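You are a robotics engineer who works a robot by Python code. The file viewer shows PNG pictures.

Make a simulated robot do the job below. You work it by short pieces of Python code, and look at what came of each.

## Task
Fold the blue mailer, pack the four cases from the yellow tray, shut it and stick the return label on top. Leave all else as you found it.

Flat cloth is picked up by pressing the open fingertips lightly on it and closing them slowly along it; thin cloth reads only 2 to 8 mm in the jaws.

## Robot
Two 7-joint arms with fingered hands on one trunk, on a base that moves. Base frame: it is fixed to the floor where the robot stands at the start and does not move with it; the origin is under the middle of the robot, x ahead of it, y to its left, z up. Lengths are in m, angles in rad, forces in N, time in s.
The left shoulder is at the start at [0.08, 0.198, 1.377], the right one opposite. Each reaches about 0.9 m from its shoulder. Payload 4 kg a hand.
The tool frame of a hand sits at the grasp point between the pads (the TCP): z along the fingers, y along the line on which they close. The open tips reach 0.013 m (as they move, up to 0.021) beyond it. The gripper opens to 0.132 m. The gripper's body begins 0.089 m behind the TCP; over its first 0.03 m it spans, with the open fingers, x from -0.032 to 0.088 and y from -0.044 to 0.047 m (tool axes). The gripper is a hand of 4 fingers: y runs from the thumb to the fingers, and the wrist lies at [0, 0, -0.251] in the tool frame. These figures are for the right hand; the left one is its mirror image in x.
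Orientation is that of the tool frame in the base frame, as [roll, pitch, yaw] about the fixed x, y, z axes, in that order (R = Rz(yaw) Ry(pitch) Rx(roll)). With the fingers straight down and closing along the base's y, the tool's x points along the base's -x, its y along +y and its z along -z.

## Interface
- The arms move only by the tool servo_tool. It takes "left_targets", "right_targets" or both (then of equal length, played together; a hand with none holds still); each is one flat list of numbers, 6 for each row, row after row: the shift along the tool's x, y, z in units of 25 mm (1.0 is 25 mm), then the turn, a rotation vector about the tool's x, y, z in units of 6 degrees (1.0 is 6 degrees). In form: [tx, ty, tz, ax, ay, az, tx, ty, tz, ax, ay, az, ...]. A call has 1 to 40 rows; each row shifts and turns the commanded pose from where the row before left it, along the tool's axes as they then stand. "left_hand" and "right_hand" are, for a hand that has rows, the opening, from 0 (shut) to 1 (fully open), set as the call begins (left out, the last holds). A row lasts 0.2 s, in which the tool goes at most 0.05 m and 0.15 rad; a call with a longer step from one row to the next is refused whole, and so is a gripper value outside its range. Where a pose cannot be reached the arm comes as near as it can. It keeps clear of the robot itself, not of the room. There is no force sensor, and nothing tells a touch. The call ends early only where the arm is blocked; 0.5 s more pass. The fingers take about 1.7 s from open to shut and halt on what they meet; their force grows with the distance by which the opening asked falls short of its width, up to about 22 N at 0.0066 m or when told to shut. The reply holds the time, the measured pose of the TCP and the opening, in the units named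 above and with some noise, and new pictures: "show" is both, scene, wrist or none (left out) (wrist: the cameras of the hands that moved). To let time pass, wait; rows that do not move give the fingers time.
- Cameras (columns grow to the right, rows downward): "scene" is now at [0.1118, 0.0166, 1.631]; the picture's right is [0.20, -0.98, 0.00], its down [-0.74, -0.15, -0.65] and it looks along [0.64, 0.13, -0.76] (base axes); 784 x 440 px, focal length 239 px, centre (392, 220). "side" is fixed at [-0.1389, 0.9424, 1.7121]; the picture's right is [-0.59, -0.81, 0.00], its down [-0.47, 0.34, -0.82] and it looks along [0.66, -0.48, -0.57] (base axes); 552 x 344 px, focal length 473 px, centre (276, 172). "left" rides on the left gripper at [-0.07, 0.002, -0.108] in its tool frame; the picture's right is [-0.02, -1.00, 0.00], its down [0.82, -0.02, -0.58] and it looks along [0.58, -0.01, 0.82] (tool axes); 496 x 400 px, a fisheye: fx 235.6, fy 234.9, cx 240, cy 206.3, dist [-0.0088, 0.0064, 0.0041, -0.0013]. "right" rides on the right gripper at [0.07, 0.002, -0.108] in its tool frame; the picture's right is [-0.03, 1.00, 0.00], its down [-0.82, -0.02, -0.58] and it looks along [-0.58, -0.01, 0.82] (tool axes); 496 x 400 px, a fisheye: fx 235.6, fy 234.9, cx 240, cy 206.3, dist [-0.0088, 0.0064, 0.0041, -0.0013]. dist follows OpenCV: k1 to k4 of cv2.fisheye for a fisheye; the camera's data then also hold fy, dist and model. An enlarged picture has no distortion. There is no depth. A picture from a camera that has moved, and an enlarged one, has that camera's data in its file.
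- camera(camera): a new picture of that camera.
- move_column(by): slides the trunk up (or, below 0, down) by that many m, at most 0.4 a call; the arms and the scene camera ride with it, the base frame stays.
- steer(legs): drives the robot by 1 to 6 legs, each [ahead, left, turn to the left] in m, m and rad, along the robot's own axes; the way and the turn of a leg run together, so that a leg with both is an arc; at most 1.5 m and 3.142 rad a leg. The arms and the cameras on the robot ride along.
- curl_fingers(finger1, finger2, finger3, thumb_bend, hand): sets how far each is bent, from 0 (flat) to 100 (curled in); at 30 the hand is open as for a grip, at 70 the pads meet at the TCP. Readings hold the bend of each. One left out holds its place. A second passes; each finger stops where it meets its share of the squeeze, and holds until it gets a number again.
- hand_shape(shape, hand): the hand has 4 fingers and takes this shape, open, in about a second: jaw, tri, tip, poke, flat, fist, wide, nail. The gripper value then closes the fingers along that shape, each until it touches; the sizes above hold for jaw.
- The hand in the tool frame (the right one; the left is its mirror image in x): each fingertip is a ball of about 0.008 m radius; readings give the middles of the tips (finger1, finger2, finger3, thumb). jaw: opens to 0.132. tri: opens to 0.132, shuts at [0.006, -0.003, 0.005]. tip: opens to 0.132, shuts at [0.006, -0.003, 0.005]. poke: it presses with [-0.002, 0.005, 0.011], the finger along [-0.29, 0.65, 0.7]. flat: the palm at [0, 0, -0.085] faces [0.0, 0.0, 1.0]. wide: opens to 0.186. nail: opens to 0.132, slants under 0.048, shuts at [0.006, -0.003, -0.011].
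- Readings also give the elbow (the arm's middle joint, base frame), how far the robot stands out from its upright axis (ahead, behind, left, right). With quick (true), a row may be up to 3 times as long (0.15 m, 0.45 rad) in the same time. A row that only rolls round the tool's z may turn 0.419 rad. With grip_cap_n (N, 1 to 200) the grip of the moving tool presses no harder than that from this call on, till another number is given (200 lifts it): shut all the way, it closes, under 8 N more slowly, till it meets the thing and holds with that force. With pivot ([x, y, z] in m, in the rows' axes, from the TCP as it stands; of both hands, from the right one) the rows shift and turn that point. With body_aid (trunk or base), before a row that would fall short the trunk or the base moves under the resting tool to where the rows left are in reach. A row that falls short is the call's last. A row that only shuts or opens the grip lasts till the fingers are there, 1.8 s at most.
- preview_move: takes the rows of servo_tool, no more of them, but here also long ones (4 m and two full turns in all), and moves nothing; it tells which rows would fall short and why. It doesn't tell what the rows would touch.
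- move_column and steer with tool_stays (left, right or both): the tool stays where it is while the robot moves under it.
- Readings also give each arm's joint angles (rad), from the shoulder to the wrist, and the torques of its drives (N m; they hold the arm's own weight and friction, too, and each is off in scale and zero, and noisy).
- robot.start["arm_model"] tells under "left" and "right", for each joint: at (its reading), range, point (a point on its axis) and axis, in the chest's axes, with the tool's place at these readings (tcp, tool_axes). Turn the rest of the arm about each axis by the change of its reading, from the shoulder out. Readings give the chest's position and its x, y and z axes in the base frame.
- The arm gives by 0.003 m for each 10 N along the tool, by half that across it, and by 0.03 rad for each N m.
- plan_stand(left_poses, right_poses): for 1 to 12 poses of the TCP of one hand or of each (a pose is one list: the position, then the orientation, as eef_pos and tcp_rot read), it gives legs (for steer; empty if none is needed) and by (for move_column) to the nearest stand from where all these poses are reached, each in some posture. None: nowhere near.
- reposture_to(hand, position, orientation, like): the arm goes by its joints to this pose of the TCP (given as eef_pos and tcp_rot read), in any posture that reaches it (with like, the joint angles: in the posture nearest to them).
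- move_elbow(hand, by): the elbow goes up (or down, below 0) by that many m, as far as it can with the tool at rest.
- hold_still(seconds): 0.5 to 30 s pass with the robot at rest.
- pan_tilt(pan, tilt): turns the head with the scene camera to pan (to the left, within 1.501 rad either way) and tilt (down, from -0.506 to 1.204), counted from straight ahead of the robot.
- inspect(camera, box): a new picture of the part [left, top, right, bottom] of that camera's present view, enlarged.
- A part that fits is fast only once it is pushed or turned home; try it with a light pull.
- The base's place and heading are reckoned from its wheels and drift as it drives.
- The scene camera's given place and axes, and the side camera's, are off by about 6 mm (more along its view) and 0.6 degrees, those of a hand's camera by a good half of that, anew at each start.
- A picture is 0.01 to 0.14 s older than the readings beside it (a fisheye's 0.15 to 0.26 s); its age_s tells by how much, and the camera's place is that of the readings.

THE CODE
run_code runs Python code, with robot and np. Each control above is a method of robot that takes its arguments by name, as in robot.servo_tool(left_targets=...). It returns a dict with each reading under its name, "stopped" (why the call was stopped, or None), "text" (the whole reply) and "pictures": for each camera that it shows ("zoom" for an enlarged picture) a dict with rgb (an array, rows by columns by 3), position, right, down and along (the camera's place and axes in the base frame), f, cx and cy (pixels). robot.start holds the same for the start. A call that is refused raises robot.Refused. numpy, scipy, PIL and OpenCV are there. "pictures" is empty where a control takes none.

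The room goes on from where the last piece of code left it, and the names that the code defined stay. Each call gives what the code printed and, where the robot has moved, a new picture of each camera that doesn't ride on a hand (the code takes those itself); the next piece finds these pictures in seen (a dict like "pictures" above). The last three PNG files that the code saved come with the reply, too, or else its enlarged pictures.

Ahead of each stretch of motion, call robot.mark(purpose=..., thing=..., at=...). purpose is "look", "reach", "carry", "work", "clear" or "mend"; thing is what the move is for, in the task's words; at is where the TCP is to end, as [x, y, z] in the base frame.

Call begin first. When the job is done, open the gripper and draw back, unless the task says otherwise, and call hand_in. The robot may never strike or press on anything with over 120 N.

Request:
begin()

```text
The code runs in /workdir/runs/start0.
time: 0.0
left_eef_pos: [0.4216, 0.3177, 1.0324]
left_tcp_rot: [3.139, 0.0, 3.142]
left_grip_width: 0.132
left_shape: jaw
left_bend: [30.0, 30.0, 30.0, 30.0]
left_fingertips: [[-0.0179, 0.0742, 0.005], [0.0175, 0.0743, 0.0049], [0.0173, -0.0738, 0.0048], [-0.018, -0.0739, 0.0051]]
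left_joint angles: [0.335, -0.606, 1.66, 0.951, 1.129, -2.679, 2.365]
left_joint torques: [-0.22, 3.65, 10.81, 6.11, -0.02, -0.01, -0.14]
left_elbow: [0.1399, 0.2188, 1.1879]
right_eef_pos: [0.3672, -0.125, 1.0318]
right_tcp_rot: [3.14, 0.002, -3.141]
right_grip_width: 0.132
right_shape: jaw
right_bend: [30.0, 30.0, 30.0, 30.0]
right_fingertips: [[0.0181, 0.0738, 0.0056], [-0.0177, 0.0747, 0.0049], [-0.0175, -0.0738, 0.0046], [0.0177, -0.0739, 0.0051]]
right_joint angles: [-0.248, -0.892, 1.634, 1.318, 1.847, 2.861, 0.524]
right_joint torques: [-0.25, 5.83, 10.15, 7.41, -0.02, 0.03, -0.01]
right_elbow: [0.086, -0.1959, 1.1707]
trunk travel left (down, up): [-0.787, 0.053]
robot x, y, heading: [0.0005, -0.0016, 0.0]
stands out: [0.516, 0.275, 0.4, 0.295]
chest position: [0.0015, 0.0007, 1.3771]
chest axes: [[1.0, 0.0, -0.0011], [0.0, 1.0, -0.0003], [0.0011, 0.0003, 1.0]]
head pan, tilt: [0.197, 0.857]
at 0 s; pictures: scene, side
```

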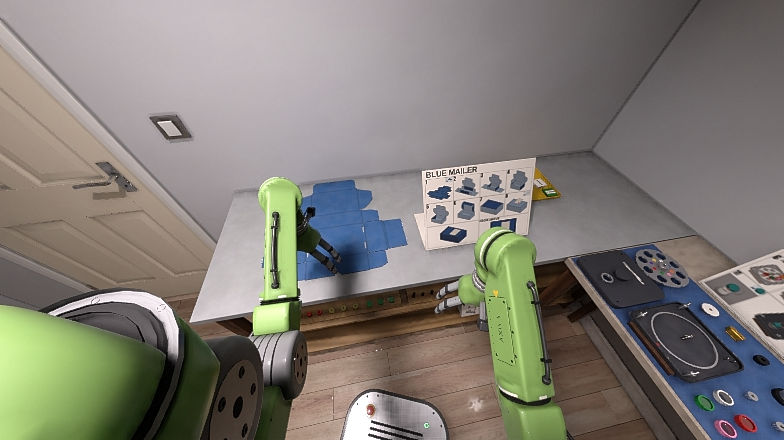

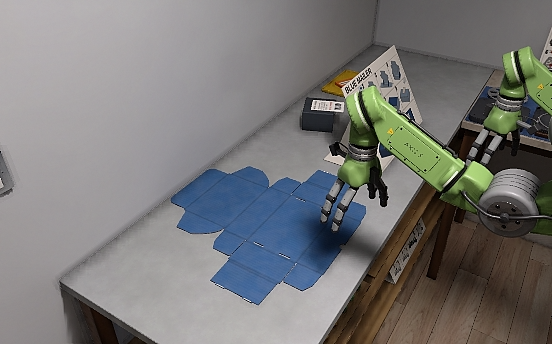

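```python
r=robot.inspect(camera="scene", box=[405,145,565,260])
print(r['text'])
r=robot.inspect(camera="side", box=[160,150,380,320])
r=robot.inspect(camera="side", box=[280,40,440,170])
print(robot.start.keys())
print(robot.start['arm_model'])
```

```text
3.83 times; it has an f, cx and cy of its own
dict_keys(['stopped', 'text', 'time', 'left_eef_pos', 'left_tcp_rot', 'left_grip_width', 'left_shape', 'left_bend', 'left_fingertips', 'left_joint angles', 'left_joint torques', 'left_elbow', 'right_eef_pos', 'right_tcp_rot', 'right_grip_width', 'right_shape', 'right_bend', 'right_fingertips', 'right_joint angles', 'right_joint torques', 'right_elbow', 'trunk travel left (down, up)', 'robot x, y, heading', 'stands out', 'chest position', 'chest axes', 'head pan, tilt', 'pictures', 'arm_model'])
{'left': {'at': [0.3358, -0.60528, 1.66051, 0.9519, 1.12975, -2.67925, 2.36492], 'range': [[-1.8675, 1.8675], [-1.15192, 2.16421], [-0.45379, 1.65806], [0.03491, 2.56563], [-2.86234, 2.86234], [-2.86234, 2.86234], [-3.00197, 3.00197]], 'point': [[0.0783, 0.1971, 0.1003], [0.0784, 0.1971, 0.0003], [-0.0116, 0.1656, -0.1379], [0.1431, 0.2197, -0.1892], [0.2411, 0.2538, -0.1805], [0.4185, 0.3158, -0.0925], [0.4187, 0.3159, -0.1625]], 'axis': [[-0.0011, -0.0003, 1.0], [0.3295, -0.9442, 0.0001], [0.3295, -0.9442, 0.0001], [0.3295, -0.9442, 0.0001], [-0.8552, -0.2985, -0.4237], [-0.6193, -0.6075, 0.4974], [-0.0026, -0.0019, 1.0]], 'slides': [False, False, False, False, False, False, False], 'tcp': [0.4192, 0.3162, -0.3439], 'tool_axes': [[-1.0, 0.0005, -0.0026], [0.0005, 1.0, 0.0019], [0.0026, 0.0019, -1.0]]}, 'right': {'at': [-0.24731, -0.89117, 1.63363, 1.31842, 1.84691, 2.86007, 0.5236], 'range': [[-1.8675, 1.8675], [-1.15192, 2.16421], [-0.45379, 1.65806], [0.03491, 2.56563], [-2.86234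, 2.86234], [-2.86234, 2.86234], [-3.00197, 3.00197]], 'point': [[0.0783, -0.198, 0.1002], [0.0784, -0.198, 0.0002], [-0.0481, -0.2299, -0.1055], [0.0878, -0.1956, -0.2048], [0.1878, -0.1703, -0.1905], [0.3652, -0.1256, -0.0926], [0.3653, -0.1255, -0.1626]], 'axis': [[0.0011, 0.0003, -1.0], [0.2449, -0.9696, 0.0], [0.2449, -0.9696, 0.0], [0.2449, -0.9696, 0.0], [0.8549, 0.2159, 0.4717], [0.7508, 0.4332, -0.4987], [0.0017, 0.0005, -1.0]], 'slides': [False, False, False, False, False, False, False], 'tcp': [0.3656, -0.1254, -0.344], 'tool_axes': [[-1.0, 0.0001, -0.0016], [0.0001, 1.0, 0.0005], [0.0017, 0.0005, -1.0]]}}
at 0 s; pictures: 002_zoom.png, 003_zoom.png, 004_zoom.png
```

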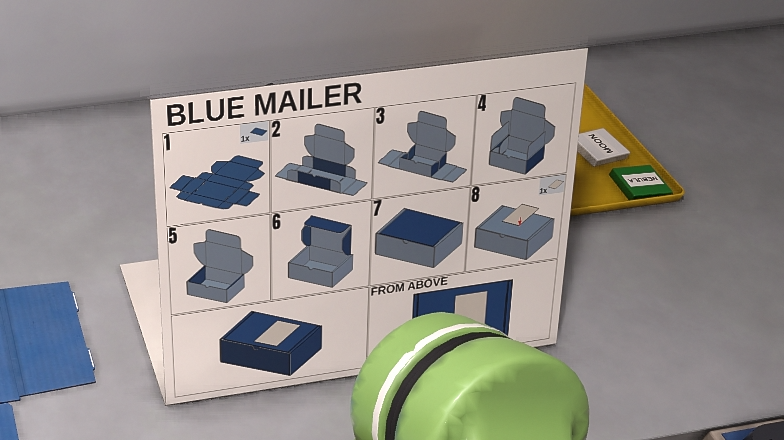

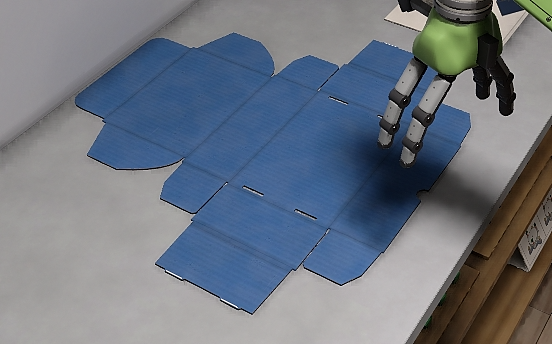

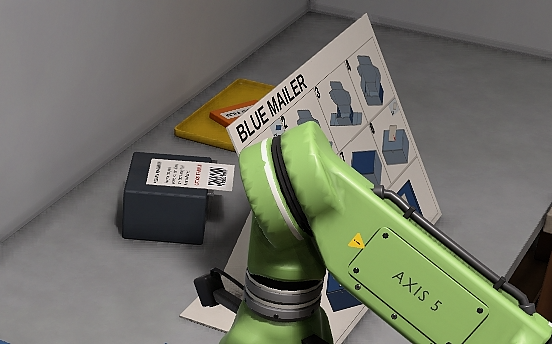

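```python
from PIL import Image
import cv2
def sv(p,name):
    Image.fromarray(p['rgb']).save(name)
r=robot.inspect(camera="scene", box=[422,168,482,202]); sv(r['pictures']['zoom'],'a.png')
r=robot.inspect(camera="scene", box=[475,163,535,197]); sv(r['pictures']['zoom'],'b.png')
r=robot.inspect(camera="scene", box=[424,195,534,245]); sv(r['pictures']['zoom'],'c.png')
print(r['pictures']['zoom'].keys())
print({k:v for k,v in robot.start['pictures']['scene'].items() if k!='rgb'})
```

```text
dict_keys(['position', 'right', 'down', 'along', 'f', 'cx', 'cy', 'age_s', 'rgb'])
{'position': array([0.1118, 0.0166, 1.631 ]), 'right': array([ 1.961e-01, -9.806e-01,  1.000e-04]), 'down': array([-0.7421, -0.1485, -0.6537]), 'along': array([ 0.641 ,  0.1281, -0.7568]), 'f': 239.3, 'cx': 392.0, 'cy': 220.0, 'age_s': 0.017}
at 0 s; pictures: a.png, b.png, c.png
```

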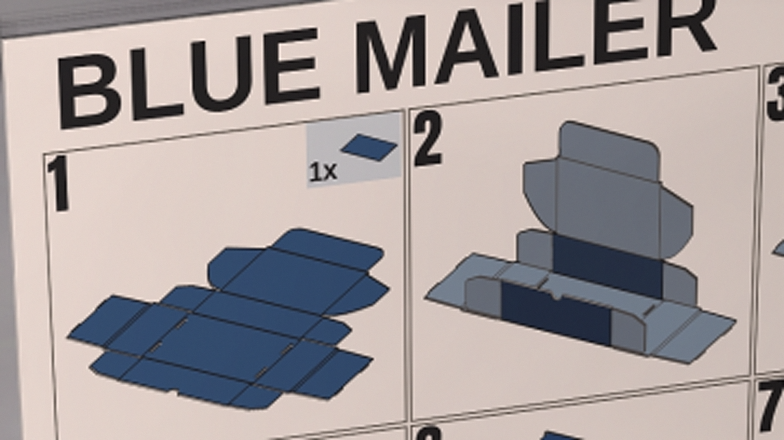

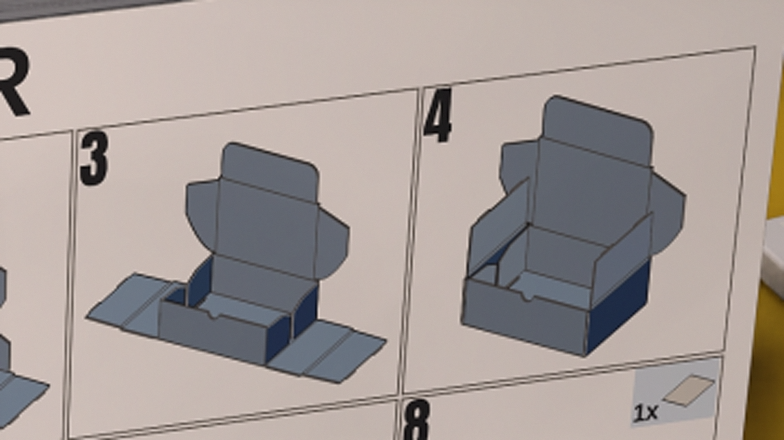

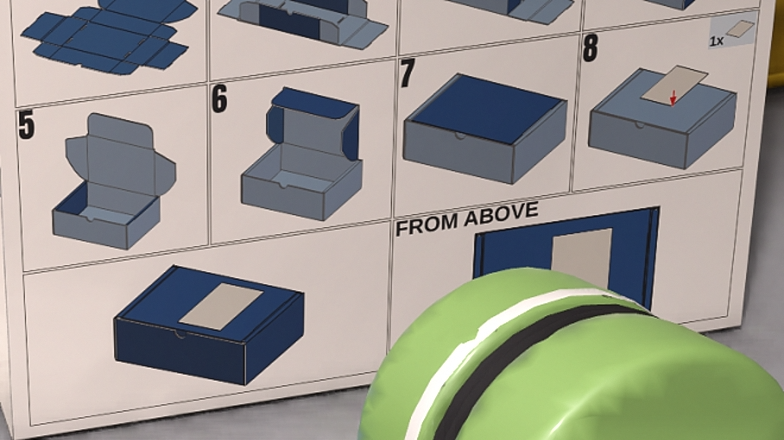

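```python
r=robot.inspect(camera="scene", box=[250,170,430,290]); sv(r['pictures']['zoom'],'a.png'); zs=r['pictures']['zoom']
r=robot.camera(camera="left"); sv(r['pictures']['left'],'b.png'); L0=r['pictures']['left']
print({k:v for k,v in L0.items() if k!='rgb'})
r=robot.camera(camera="right"); sv(r['pictures']['right'],'c.png'); R0=r['pictures']['right']
print(r['text'])
```

```text
{'position': array([0.4903, 0.3178, 1.139 ]), 'right': array([ 0.0248, -0.9997, -0.0016]), 'down': array([-0.8163, -0.0211,  0.5773]), 'along': array([-0.5771, -0.013 , -0.8165]), 'f': 235.6, 'cx': 240.0, 'cy': 206.3, 'fy': 234.9, 'dist': array([-0.0088,  0.0064,  0.0041, -0.0013]), 'model': 'fisheye', 'age_s': 0.184}
taken
at 0 s; pictures: a.png, b.png, c.png
```

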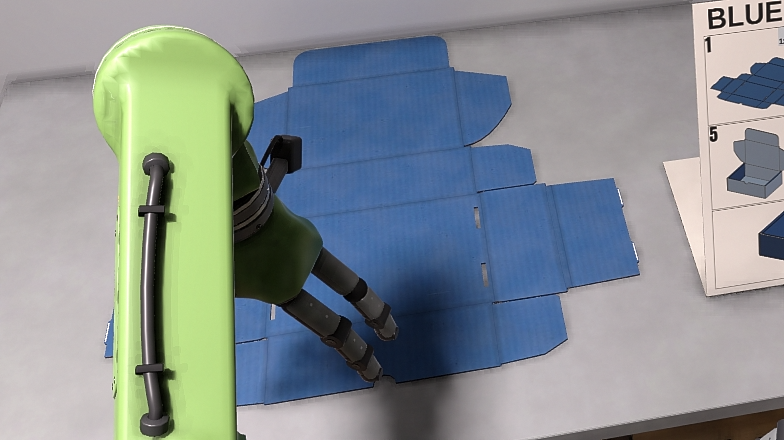

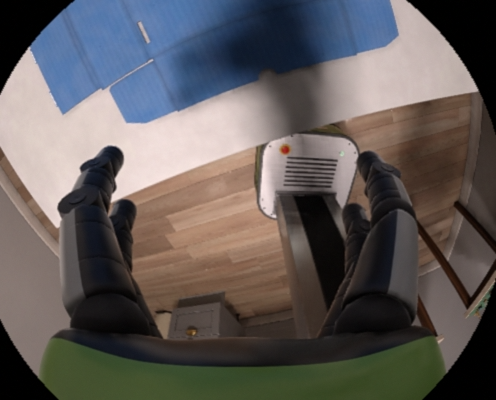

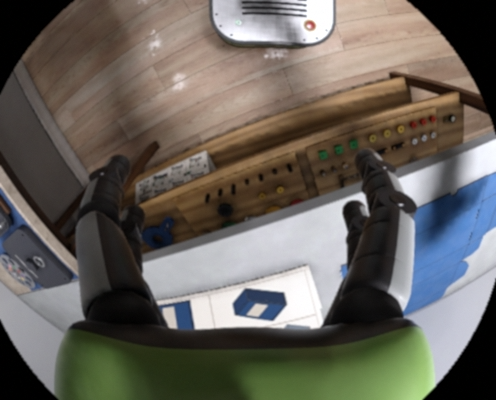

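```python
from scipy.spatial.transform import Rotation as Rot
def ray(p,u,v):
    if p.get('model')=='fisheye':
        K=np.array([[p['f'],0,p['cx']],[0,p['fy'],p['cy']],[0,0,1.]])
        xd=(u-p['cx'])/p['f']; yd=(v-p['cy'])/p['fy']; td=np.hypot(xd,yd); th=td
        k=p['dist']
        for _ in range(20):
            th=td/(1+k[0]*th**2+k[1]*th**4+k[2]*th**6+k[3]*th**8)
        s=np.sin(th)/max(td,1e-9)
        d=xd*s*p['right']+yd*s*p['down']+np.cos(th)*p['along']
    else:
        d=(u-p['cx'])/p['f']*p['right']+(v-p['cy'])/p.get('fy',p['f'])*p['down']+p['along']
    return np.array(p['position']),d/np.linalg.norm(d)
def proj(p,X):
    X=np.asarray(X,float); d=X-p['position']
    x=d@p['right']; y=d@p['down']; z=d@p['along']
    if p.get('model')=='fisheye':
        r=np.hypot(x,y); th=np.arctan2(r,z); k=p['dist']
        td=th*(1+k[0]*th**2+k[1]*th**4+k[2]*th**6+k[3]*th**8)
        return np.stack([p['cx']+p['f']*td*x/np.maximum(r,1e-9),p['cy']+p['fy']*td*y/np.maximum(r,1e-9)],-1)
    return np.stack([p['cx']+p['f']*x/z,p['cy']+p.get('fy',p['f'])*y/z],-1)
def onz(p,u,v,z):
    o,d=ray(p,u,v); return o+d*(z-o[2])/d[2]
def tri(obs):
    A=np.zeros((3,3));b=np.zeros(3);rs=[]
    for p,u,v in obs:
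        o,d=ray(p,u,v);M=np.eye(3)-np.outer(d,d);A+=M;b+=M@o;rs.append((o,M))
    X=np.linalg.solve(A,b)
    return X,[np.linalg.norm(M@(X-o)) for o,M in rs]
def zoom(cam,box,name=None):
    p=robot.inspect(camera=cam,box=[int(b) for b in box])['pictures']['zoom']
    if name: sv(p,name)
    return p
np.set_printoptions(precision=4,suppress=True,linewidth=160)
zd=zoom('side',[160,150,380,320])
print(tri([(zs,639,274),(zd,375,40)]))
print(tri([(zs,613,178),(zd,375,40)]))
print(tri([(zs,508,76),(zd,233,33)]))
print(tri([(zs,531,148),(zd,306,56)]))
print(tri([(zs,567,339),(zd,470,130),(L0,398,36)]))
print(tri([(zs,105,357),(zd,253,314),(L0,62,113)]))
print(tri([(zs,387,376),(zd,419,195),(L0,266,70)]))
zl=zoom('left',[20,0,420,140],'a.png')
```

```text
(array([0.7494, 0.0838, 0.8137]), [np.float64(0.056110596200711294), np.float64(0.05611059620071157)])
(array([0.7783, 0.1138, 0.8602]), [np.float64(0.0009855314968433622), np.float64(0.0009855314968435194)])
(array([0.9299, 0.2796, 0.8555]), [np.float64(0.0007534170483276609), np.float64(0.0007534170483275374)])
(array([0.814 , 0.221 , 0.8528]), [np.float64(0.00010870551852248215), np.float64(0.00010870551852261083)])
(array([0.5607, 0.1209, 0.8428]), [np.float64(0.0074559283569504455), np.float64(0.011182776503136668), np.float64(0.007945142736727579)])
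(array([0.4486, 0.5675, 0.8607]), [np.float64(0.0008293755269730002), np.float64(0.0010555573266095208), np.float64(0.0016591126034239377)])
(array([0.4835, 0.2877, 0.8563]), [np.float64(0.0020274302365547495), np.float64(0.0006507462045635477), np.float64(0.0015258240619252731)])
at 0 s; pictures: a.png
```

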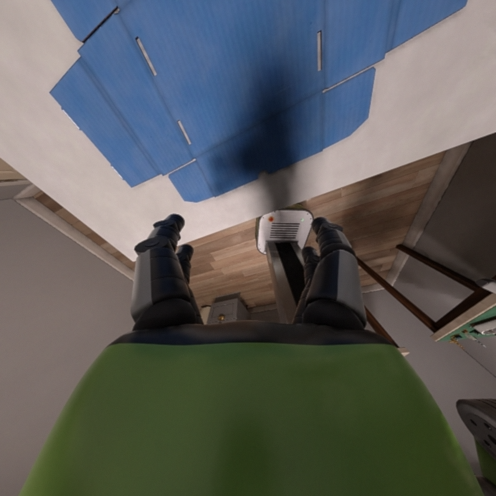

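```python
def ortho(p,z,org,ex,ey,ur,vr,res=0.001,grid=0.05):
    # plan view: picture right = ex, picture up = ey
    us=np.arange(ur[0],ur[1],res); vs=np.arange(vr[1],vr[0],-res)
    U,V=np.meshgrid(us,vs)
    X=np.array([org[0],org[1],z])+U[...,None]*np.array(ex)+V[...,None]*np.array(ey)
    uv=proj(p,X).astype(np.float32)
    im=cv2.remap(np.ascontiguousarray(p['rgb']),uv[...,0]-0.5,uv[...,1]-0.5,cv2.INTER_CUBIC)
    if grid:
        for g in np.arange(np.ceil(ur[0]/grid),np.floor(ur[1]/grid)+1)*grid:
            c=int(round((g-ur[0])/res)); cv2.line(im,(c,0),(c,8),(255,255,0),1); cv2.putText(im,'%.2f'%g,(c-15,20),0,0.35,(255,255,0),1)
            for h in np.arange(np.ceil(vr[0]/grid),np.floor(vr[1]/grid)+1)*grid:
                rr=int(round((vr[1]-h)/res)); cv2.circle(im,(c,rr),1,(255,255,0),-1)
        for h in np.arange(np.ceil(vr[0]/grid),np.floor(vr[1]/grid)+1)*grid:
            rr=int(round((vr[1]-h)/res)); cv2.line(im,(0,rr),(8,rr),(255,255,0),1); cv2.putText(im,'%.2f'%h,(10,rr+4),0,0.35,(255,255,0),1)
    return im
for p,n in [(zs,'a'),(zd,'b'),(zl,'c')]:
    im=ortho(p,0.857,[0,0],[0,-1,0],[1,0,0],[-0.72,0.0],[0.38,1.05],0.0008)
    Image.fromarray(im).save(n+'.png')
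```

```text
at 0 s; pictures: a.png, b.png, c.png
```

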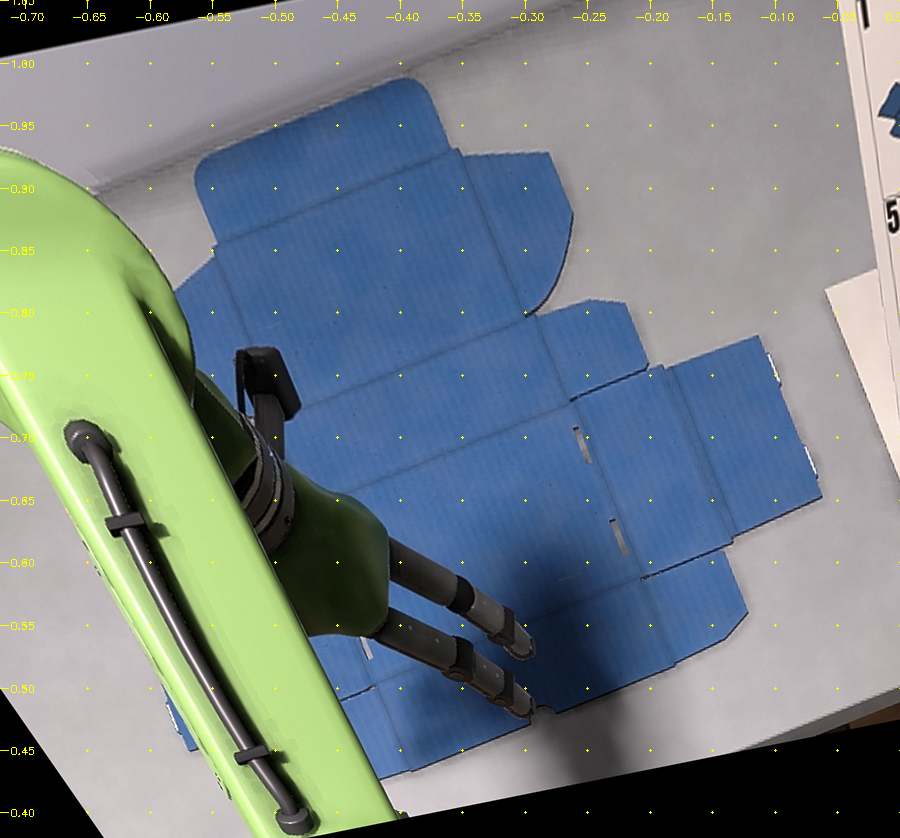

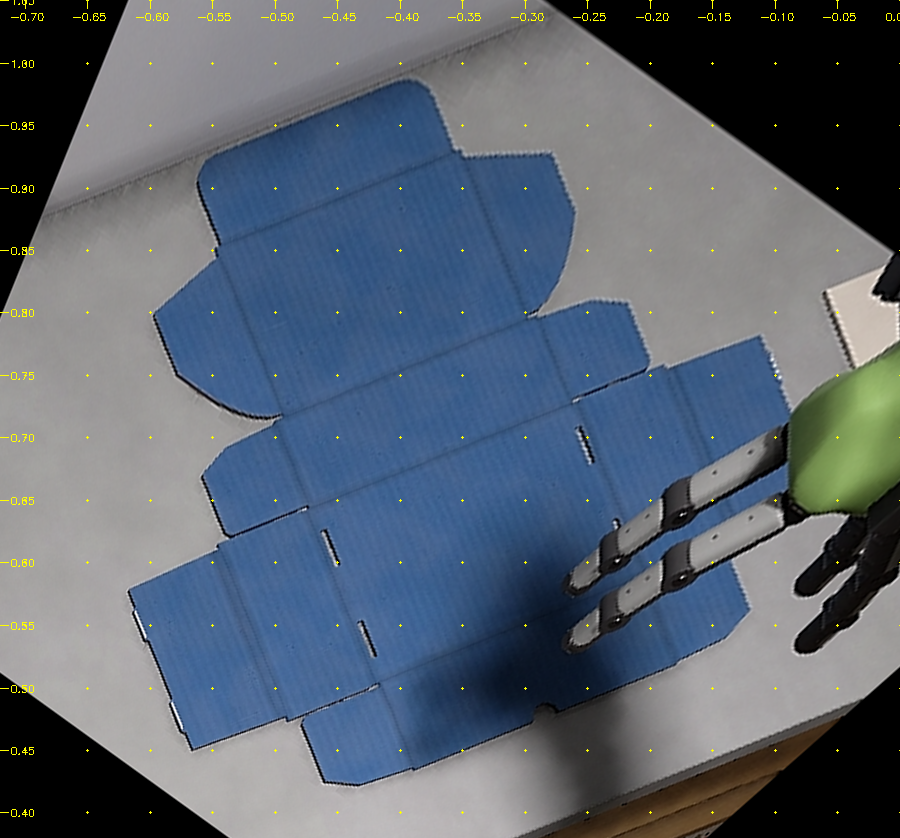

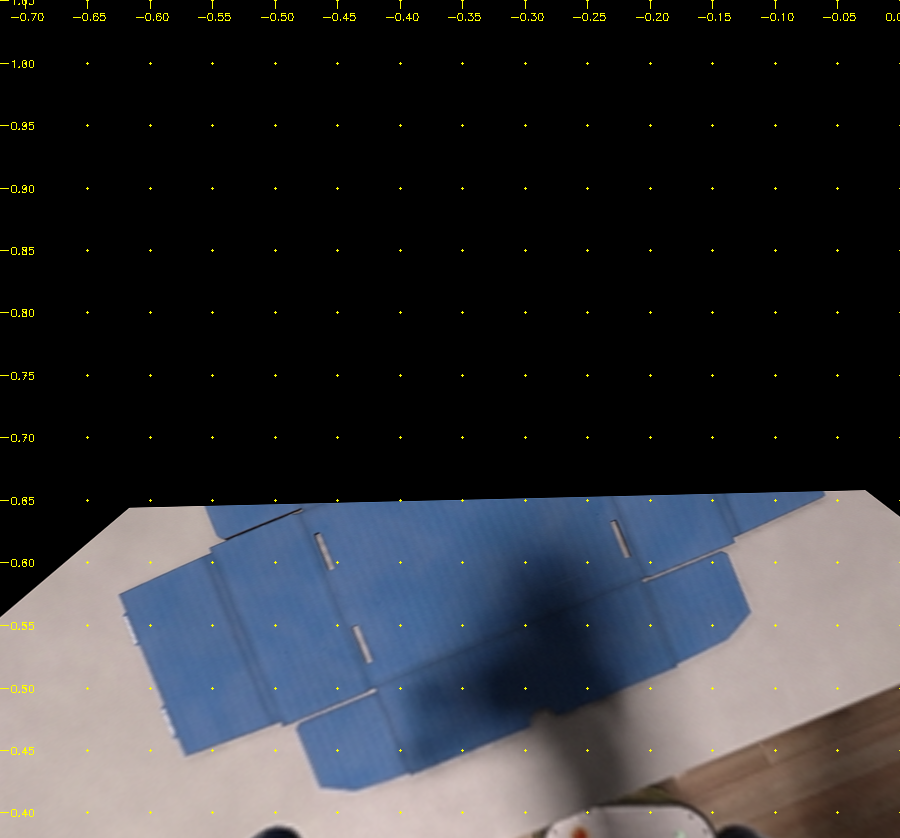

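```python
th=np.radians(21.5)
EX=np.array([np.sin(th),-np.cos(th),0]);EY=np.array([np.cos(th),np.sin(th),0])
ORG=np.array([0.615,0.340])
zs2=zoom('scene',[290,172,420,245+8])
zs3=zoom('scene',[300,210,420,280])
zd2=zoom('side',[200,220,330,310])
zd3=zoom('side',[165,155,305,245])
im=ortho(zs,0.857,ORG,EX,EY,[-0.05,0.32],[-0.2,0.4],0.0005); Image.fromarray(im).save('a.png')
im=ortho(zd,0.857,ORG,EX,EY,[-0.32,0.32],[-0.22,0.42],0.0006); Image.fromarray(im).save('b.png')
im=ortho(zl,0.859,ORG,EX,EY,[-0.32,0.32],[-0.22,0.12],0.0005); Image.fromarray(im).save('c.png')
```

```text
at 0 s; pictures: a.png, b.png, c.png
```

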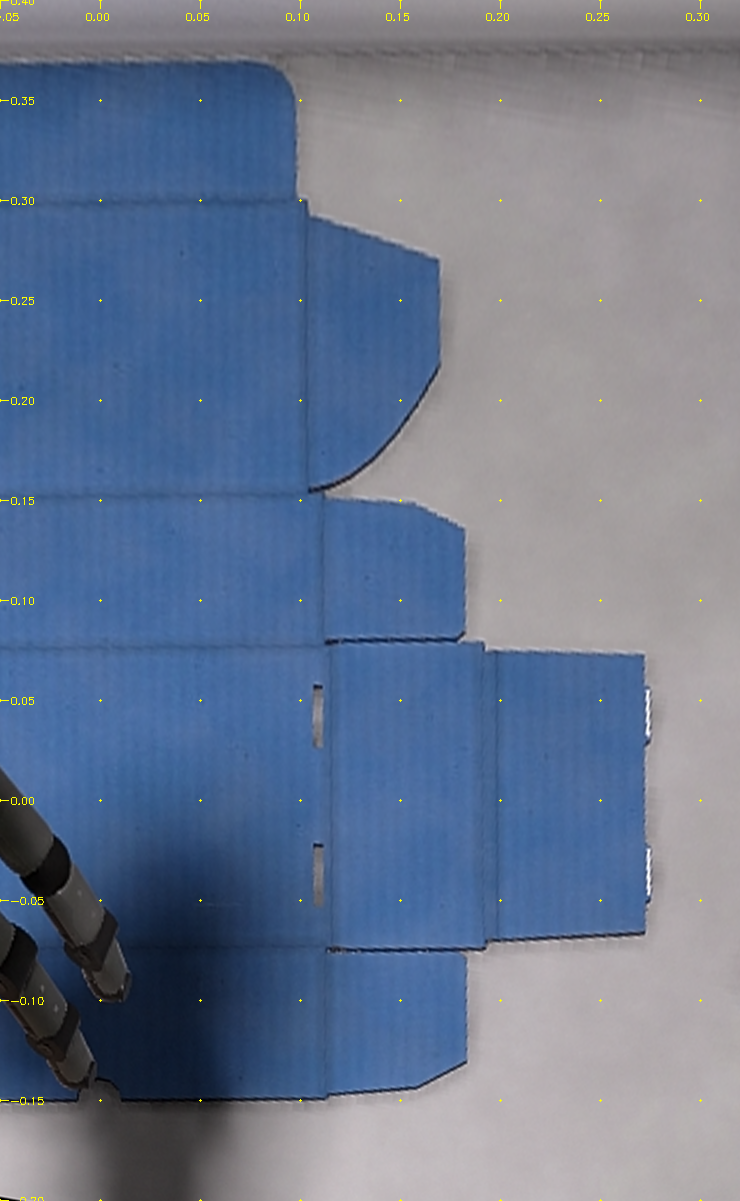

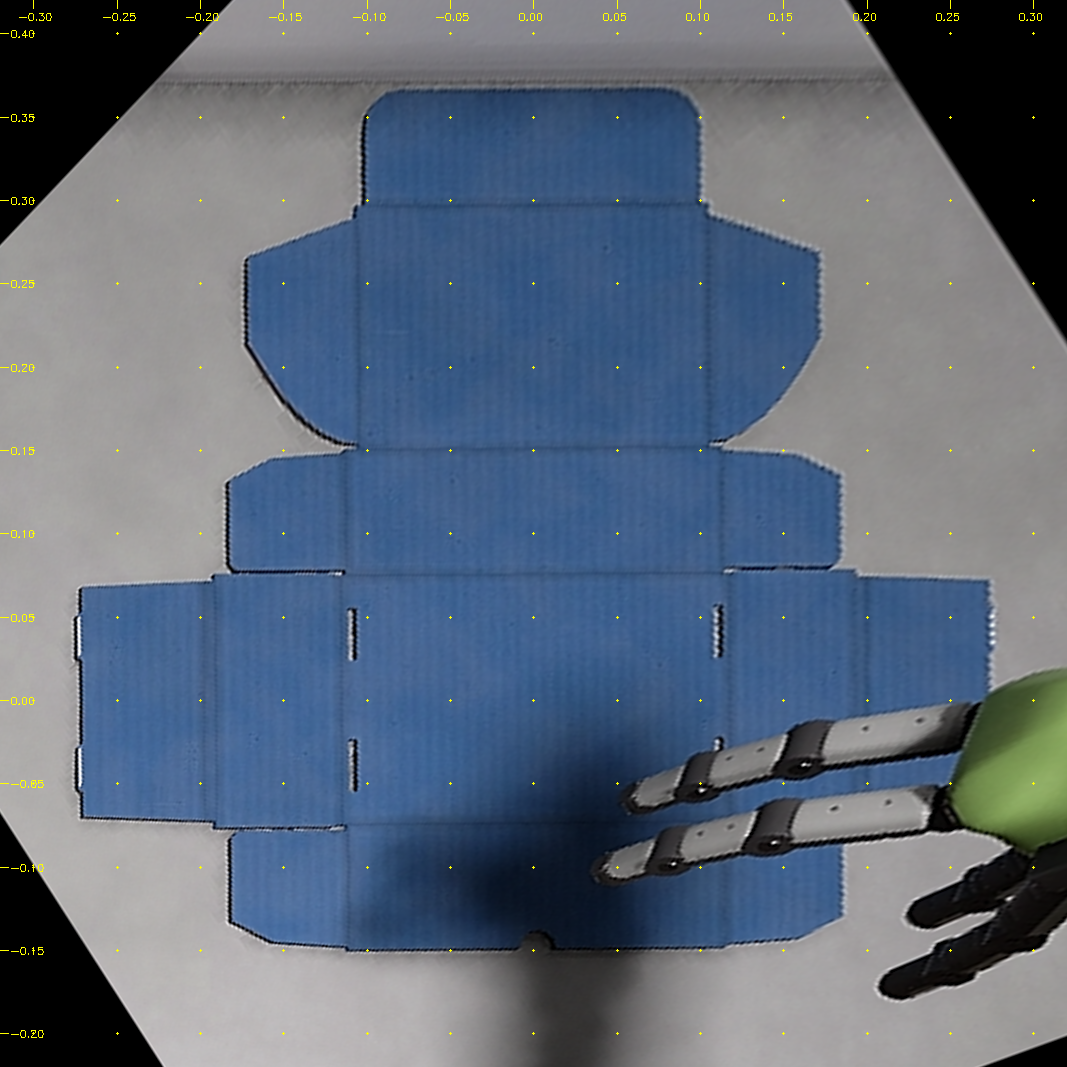

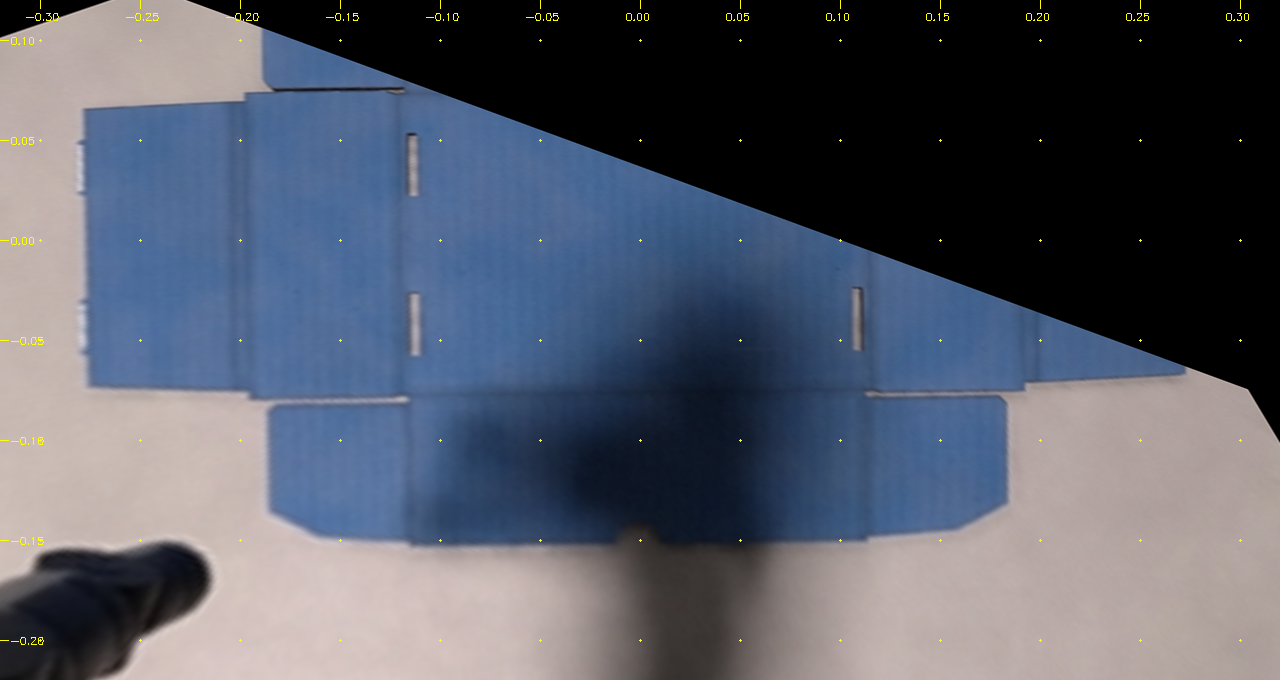

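```python
zoom('side',[215,255,307,312],'a.png')
zoom('side',[165,185,257,242],'b.png')
zoom('side',[280,235,372,292],'c.png')
```

```text
at 0 s; pictures: a.png, b.png, c.png
```

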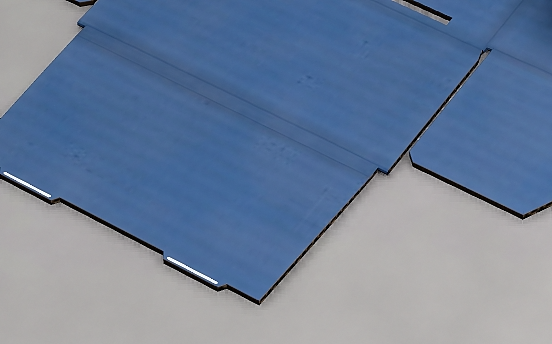

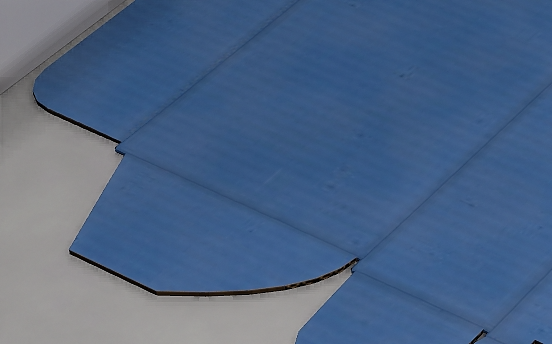

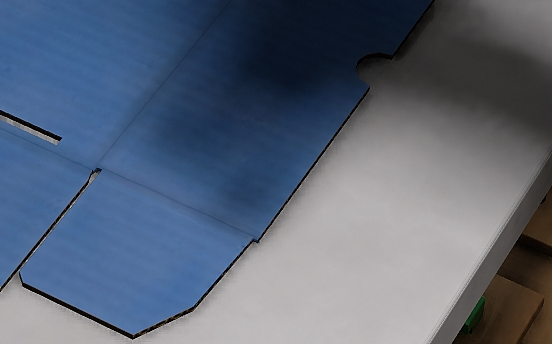

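```python
zoom('side',[290,85,382,142],'a.png')
zoom('side',[305,55,397,112],'b.png')
zoom('side',[290,130,420,245],'c.png')
```

```text
at 0 s; pictures: a.png, b.png, c.png
```

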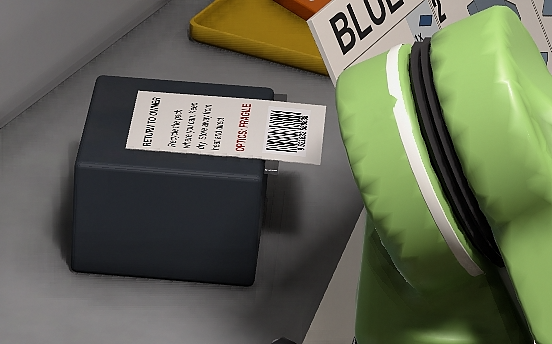

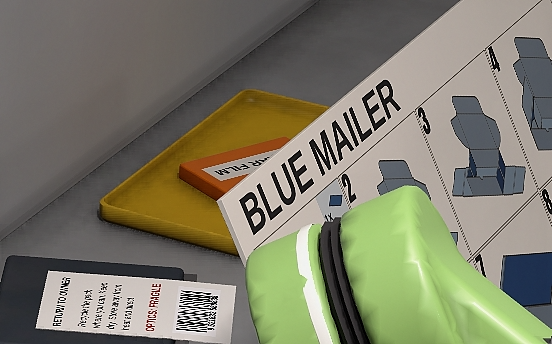

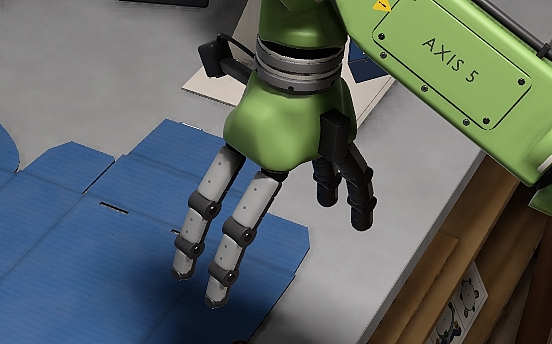

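```python
zoom('side',[315,195,365,240],'a.png')
zoom('scene',[425,270,485,320],'b.png')
zoom('left',[50,120,160,260],'c.png')
```

```text
at 0 s; pictures: a.png, b.png, c.png
```

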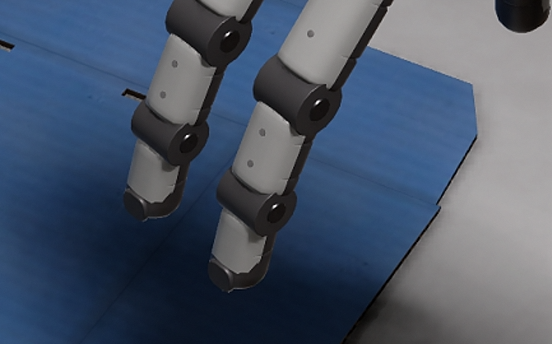

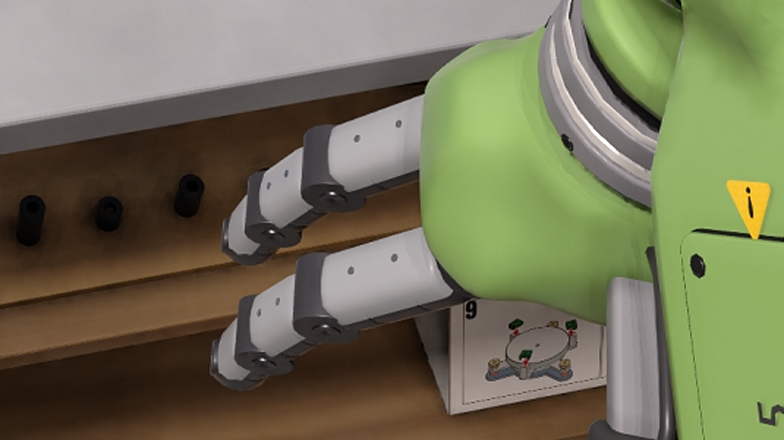

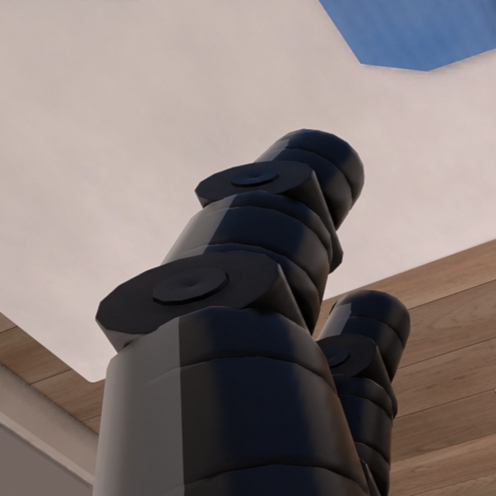

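```python
S0=robot.start['pictures']['scene'];D0=robot.start['pictures']['side']
im=ortho(S0,0.855,ORG,EX,EY,[-0.6,1.35],[-0.45,0.45],0.0016,0.1); Image.fromarray(im).save('a.png')
im=ortho(D0,0.855,ORG,EX,EY,[-0.6,1.35],[-0.45,0.45],0.0016,0.1); Image.fromarray(im).save('b.png')
zb=zoom('scene',[200,250,600,440],'c.png')
def tb(X): 
    X=np.asarray(X); d=X-np.array([ORG[0],ORG[1],0]); return np.array([d@EX,d@EY,X[2]])
print(tb([0,0,0]))
```

```text
[ 0.0909 -0.6968  0.    ]
at 0 s; pictures: a.png, b.png, c.png
```

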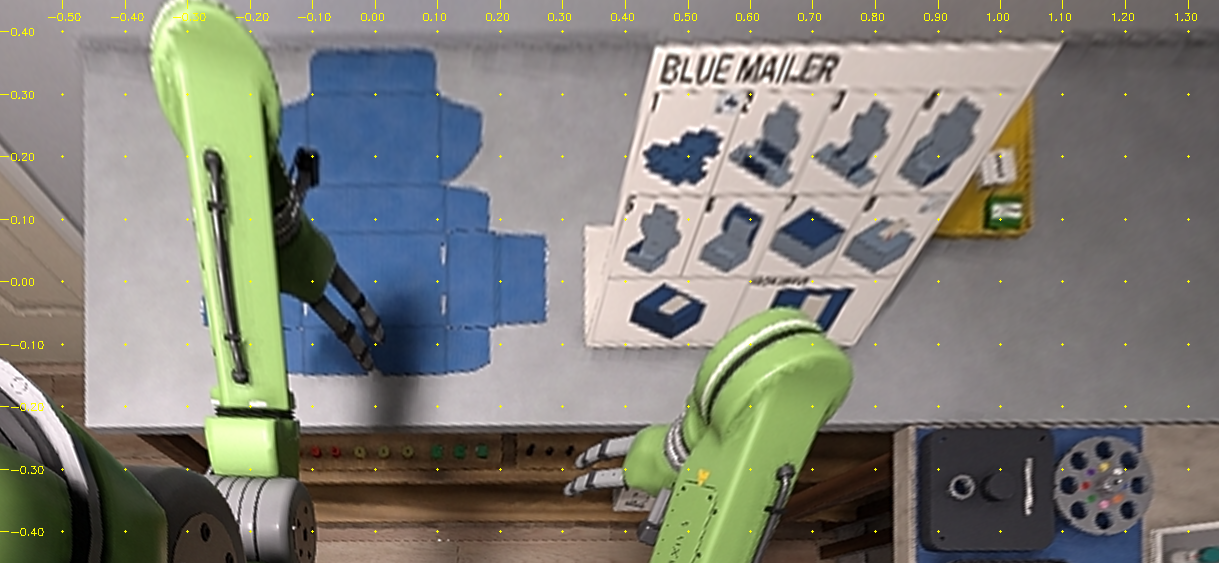

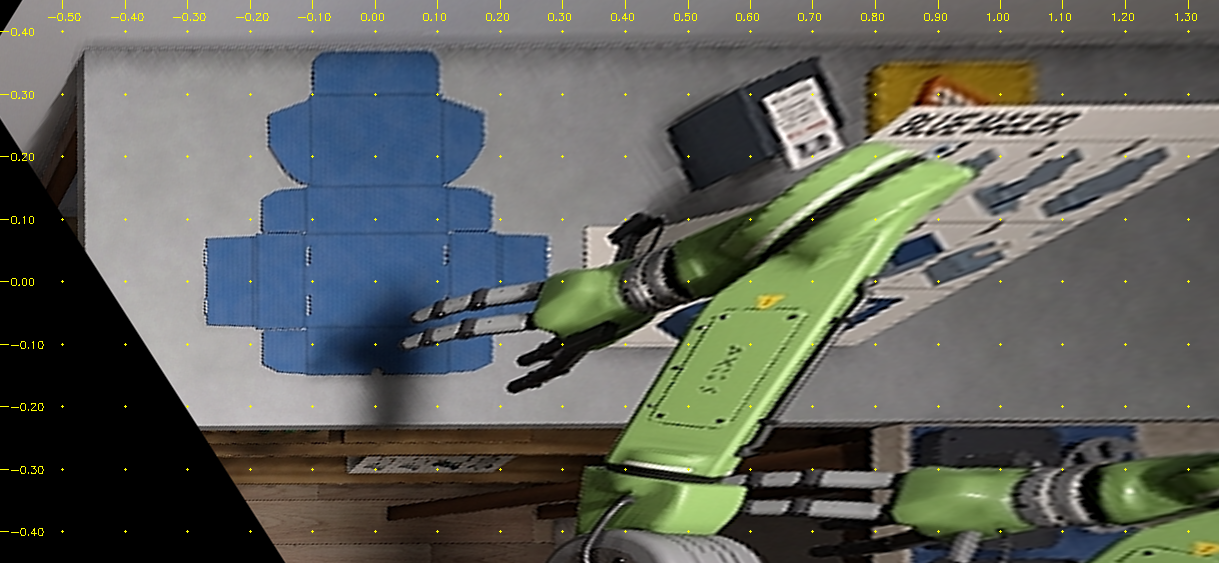

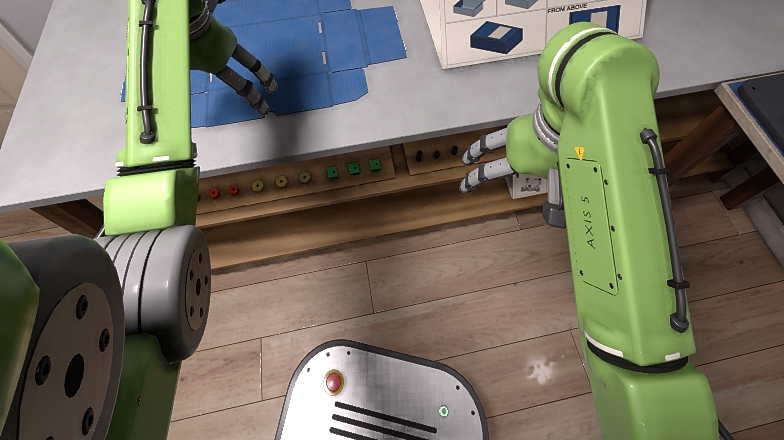

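```python
zd4=zoom('side',[340,170,500,344],'a.png')
zr=zoom('right',[100,0,480,300],'b.png')
zc=zoom('scene',[405,145,565,260]); zc2=zoom('side',[280,40,440,170])
for nm,o in [('card TL',[(zc,151,98),(zc2,226,127)]),('card TR',[(zc,588,47),(zc2,365,13)]),('card BR',[(zc,557,343),(zc2,441,217)]),('card foot',[(zc,121,265),(zc2,180,316)])]:
    X,e=tri(o); print(nm,tb(X),np.round(e,4))
for z in [0.2,0.25,0.3,0.35]:
    print(z,onz(zb,340,340,z),onz(zb,440,362,z),onz(L0,285,134,z),onz(R0,270,45,z))
print(tri([(zb,334,381),(L0,285,149),(R0,310,25)]))
```

```text
card TL [0.3343 0.0457 1.1222] [0.0011 0.0011]
card TR [0.7657 0.0513 1.1187] [0.0016 0.0016]
card BR [ 0.7706 -0.1002  0.8494] [0.001 0.001]
card foot [0.3358 0.0863 0.8566] [0.0007 0.0007]
0.2 [0.2313 0.133  0.2   ] [ 0.2364 -0.1173  0.2   ] [0.201  0.1248 0.2   ] [ 0.228  -0.0103  0.2   ]
0.25 [0.2271 0.129  0.25  ] [ 0.2321 -0.1127  0.25  ] [0.2164 0.135  0.25  ] [ 0.2317 -0.0163  0.25  ]
0.3 [0.223  0.1249 0.3   ] [ 0.2277 -0.108   0.3   ] [0.2318 0.1453 0.3   ] [ 0.2354 -0.0223  0.3   ]
0.35 [0.2188 0.1208 0.35  ] [ 0.2233 -0.1033  0.35  ] [0.2472 0.1556 0.35  ] [ 0.2391 -0.0283  0.35  ]
(array([0.1473, 0.1268, 0.2476]), [np.float64(0.003651960274677476), np.float64(0.003608293113638104), np.float64(0.005860296482913063)])
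at 0 s; pictures: a.png, b.png
```

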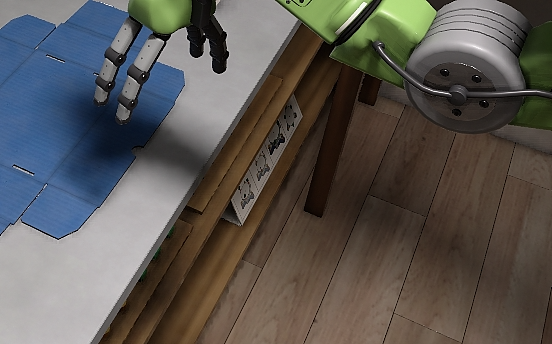

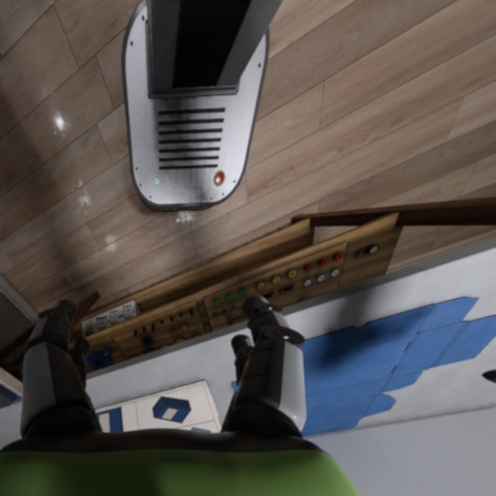

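```python
def line_vz(obs):
    A=[];b=[]
    for p,u,v in obs:
        o,d=ray(p,u,v); o=tb(o); d=np.array([d@EX,d@EY,d[2]])
        n=np.array([d[2],-d[1]]); n/=np.linalg.norm(n); A.append(n); b.append(n@o[1:])
    return np.linalg.lstsq(np.array(A),np.array(b),rcond=None)[0]
print('lower shelf',line_vz([(zb,212,273),(zb,513,212),(zd4,200,344),(zd4,300,150),(zr,310,246)]))
print('table edge',line_vz([(zb,0,210),(zb,700,88),(zd4,90,344),(zd4,300,25),(zr,440,256)]))
print('upper shelf',line_vz([(zb,200,222),(zb,450,178),(zd4,150,344),(zd4,310,70),(zr,398,213)]))
print('leg',tb(onz(zd4,313,214,0)),tb(onz(zb,725,205,0)))

AM=robot.start['arm_model']
def fk(side,q):
    m=AM[side]; R=np.eye(3); t=np.zeros(3); pts=[]; axs=[]
    for i in range(7):
        a=np.array(m['axis'][i]); a=a/np.linalg.norm(a); p=np.array(m['point'][i])
        pts.append(R@p+t); axs.append(R@a)
        Ri=Rot.from_rotvec(a*(q[i]-m['at'][i])).as_matrix()
        t=R@(p-Ri@p)+t; R=R@Ri
    return R@np.array(m['tcp'])+t, R@np.array(m['tool_axes']).T, np.array(pts), np.array(axs)
print(fk('left',robot.start['left_joint angles'])[:2])
print(robot.preview_move(left_targets=[0,0,1,0,0,0])['text'])
```

```text
lower shelf [-0.3255  0.7386]
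table edge [-0.2202  0.8167]
upper shelf [-0.2078  0.5366]
leg [ 0.8746 -0.2633  0.    ] [ 1.3696 -0.2698  0.    ]
(array([ 0.4188,  0.3159, -0.3447]), array([[-1.    ,  0.0008,  0.0005],
       [ 0.0008,  1.    ,  0.0017],
       [-0.0005,  0.0017, -1.    ]]))
every row is in reach
left fingertips at the last pose, as now bent (base frame): [[0.438, 0.391, 1.003], [0.402, 0.391, 1.003], [0.402, 0.243, 1.003], [0.438, 0.243, 1.003]]
at 0 s; pictures: scene, side
```

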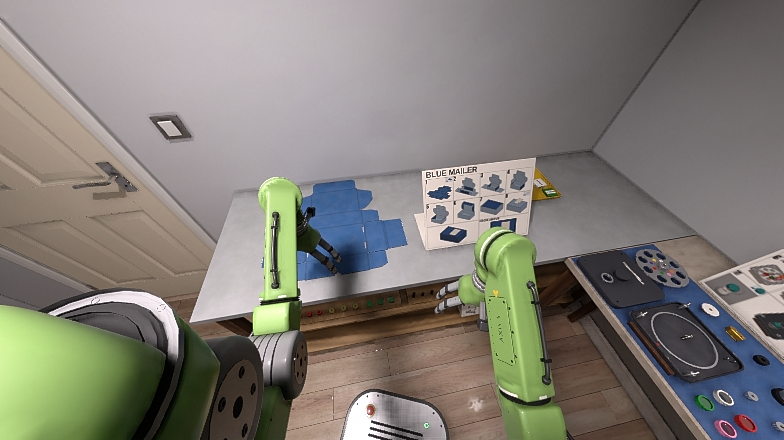

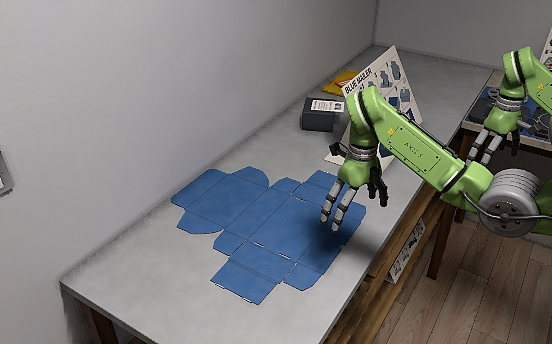

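```python
from scipy.optimize import least_squares
from scipy.spatial.transform import Slerp
ZT=0.855
RT=np.stack([EX,EY,[0,0,1.]],1)   # table frame -> base
def T2B(p): return np.array([ORG[0],ORG[1],ZT])+RT@np.asarray(p,float)
def B2T(X): return RT.T@(np.asarray(X,float)-np.array([ORG[0],ORG[1],ZT]))
def unit(a): a=np.asarray(a,float); return a/np.linalg.norm(a)
def Rzy(z,y):
    z=unit(z); y=np.asarray(y,float); y=unit(y-z*(y@z)); return np.stack([np.cross(y,z),y,z],1)
def rot(ax,deg): return Rot.from_rotvec(unit(ax)*np.radians(deg)).as_matrix()
def ik(side,p,R,q0=None,n=6):
    m=AM[side]; lo,hi=np.array(m['range']).T; best=None
    rng=np.random.default_rng(0)
    for k in range(n):
        s=np.clip(np.array(q0 if q0 is not None else m['at']),lo+1e-3,hi-1e-3) if k==0 else lo+(hi-lo)*rng.random(7)
        def f(q):
            P,Q,_,_=fk(side,q); return np.r_[P-p,0.2*Rot.from_matrix(Q@R.T).as_rotvec(),1e-4*(q-s)]
        r=least_squares(f,s,bounds=(lo,hi),max_nfev=60)
        e=np.linalg.norm(r.fun[:6])
        if best is None or e<best[0]-1e-4: best=(e,r.x)
        if e<1e-3: break
    return best
print(robot.preview_move(left_targets=[0]*6,right_targets=[0]*6))
```

```text
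{'stopped': None, 'text': 'every row is in reach\nleft fingertips at the last pose, as now bent (base frame): [[0.438, 0.391, 1.028], [0.402, 0.391, 1.028], [0.402, 0.243, 1.028], [0.438, 0.243, 1.028]]\nright fingertips at the last pose, as now bent (base frame): [[0.349, -0.051, 1.028], [0.385, -0.051, 1.028], [0.385, -0.199, 1.028], [0.349, -0.199, 1.028]]', 'every row is in reach': '', 'left fingertips at the last pose, as now bent (base frame)': [[0.438, 0.391, 1.028], [0.402, 0.391, 1.028], [0.402, 0.243, 1.028], [0.438, 0.243, 1.028]], 'right fingertips at the last pose, as now bent (base frame)': [[0.349, -0.051, 1.028], [0.385, -0.051, 1.028], [0.385, -0.199, 1.028], [0.349, -0.199, 1.028]], 'pictures': {}}
at 0 s; pictures: scene, side
```

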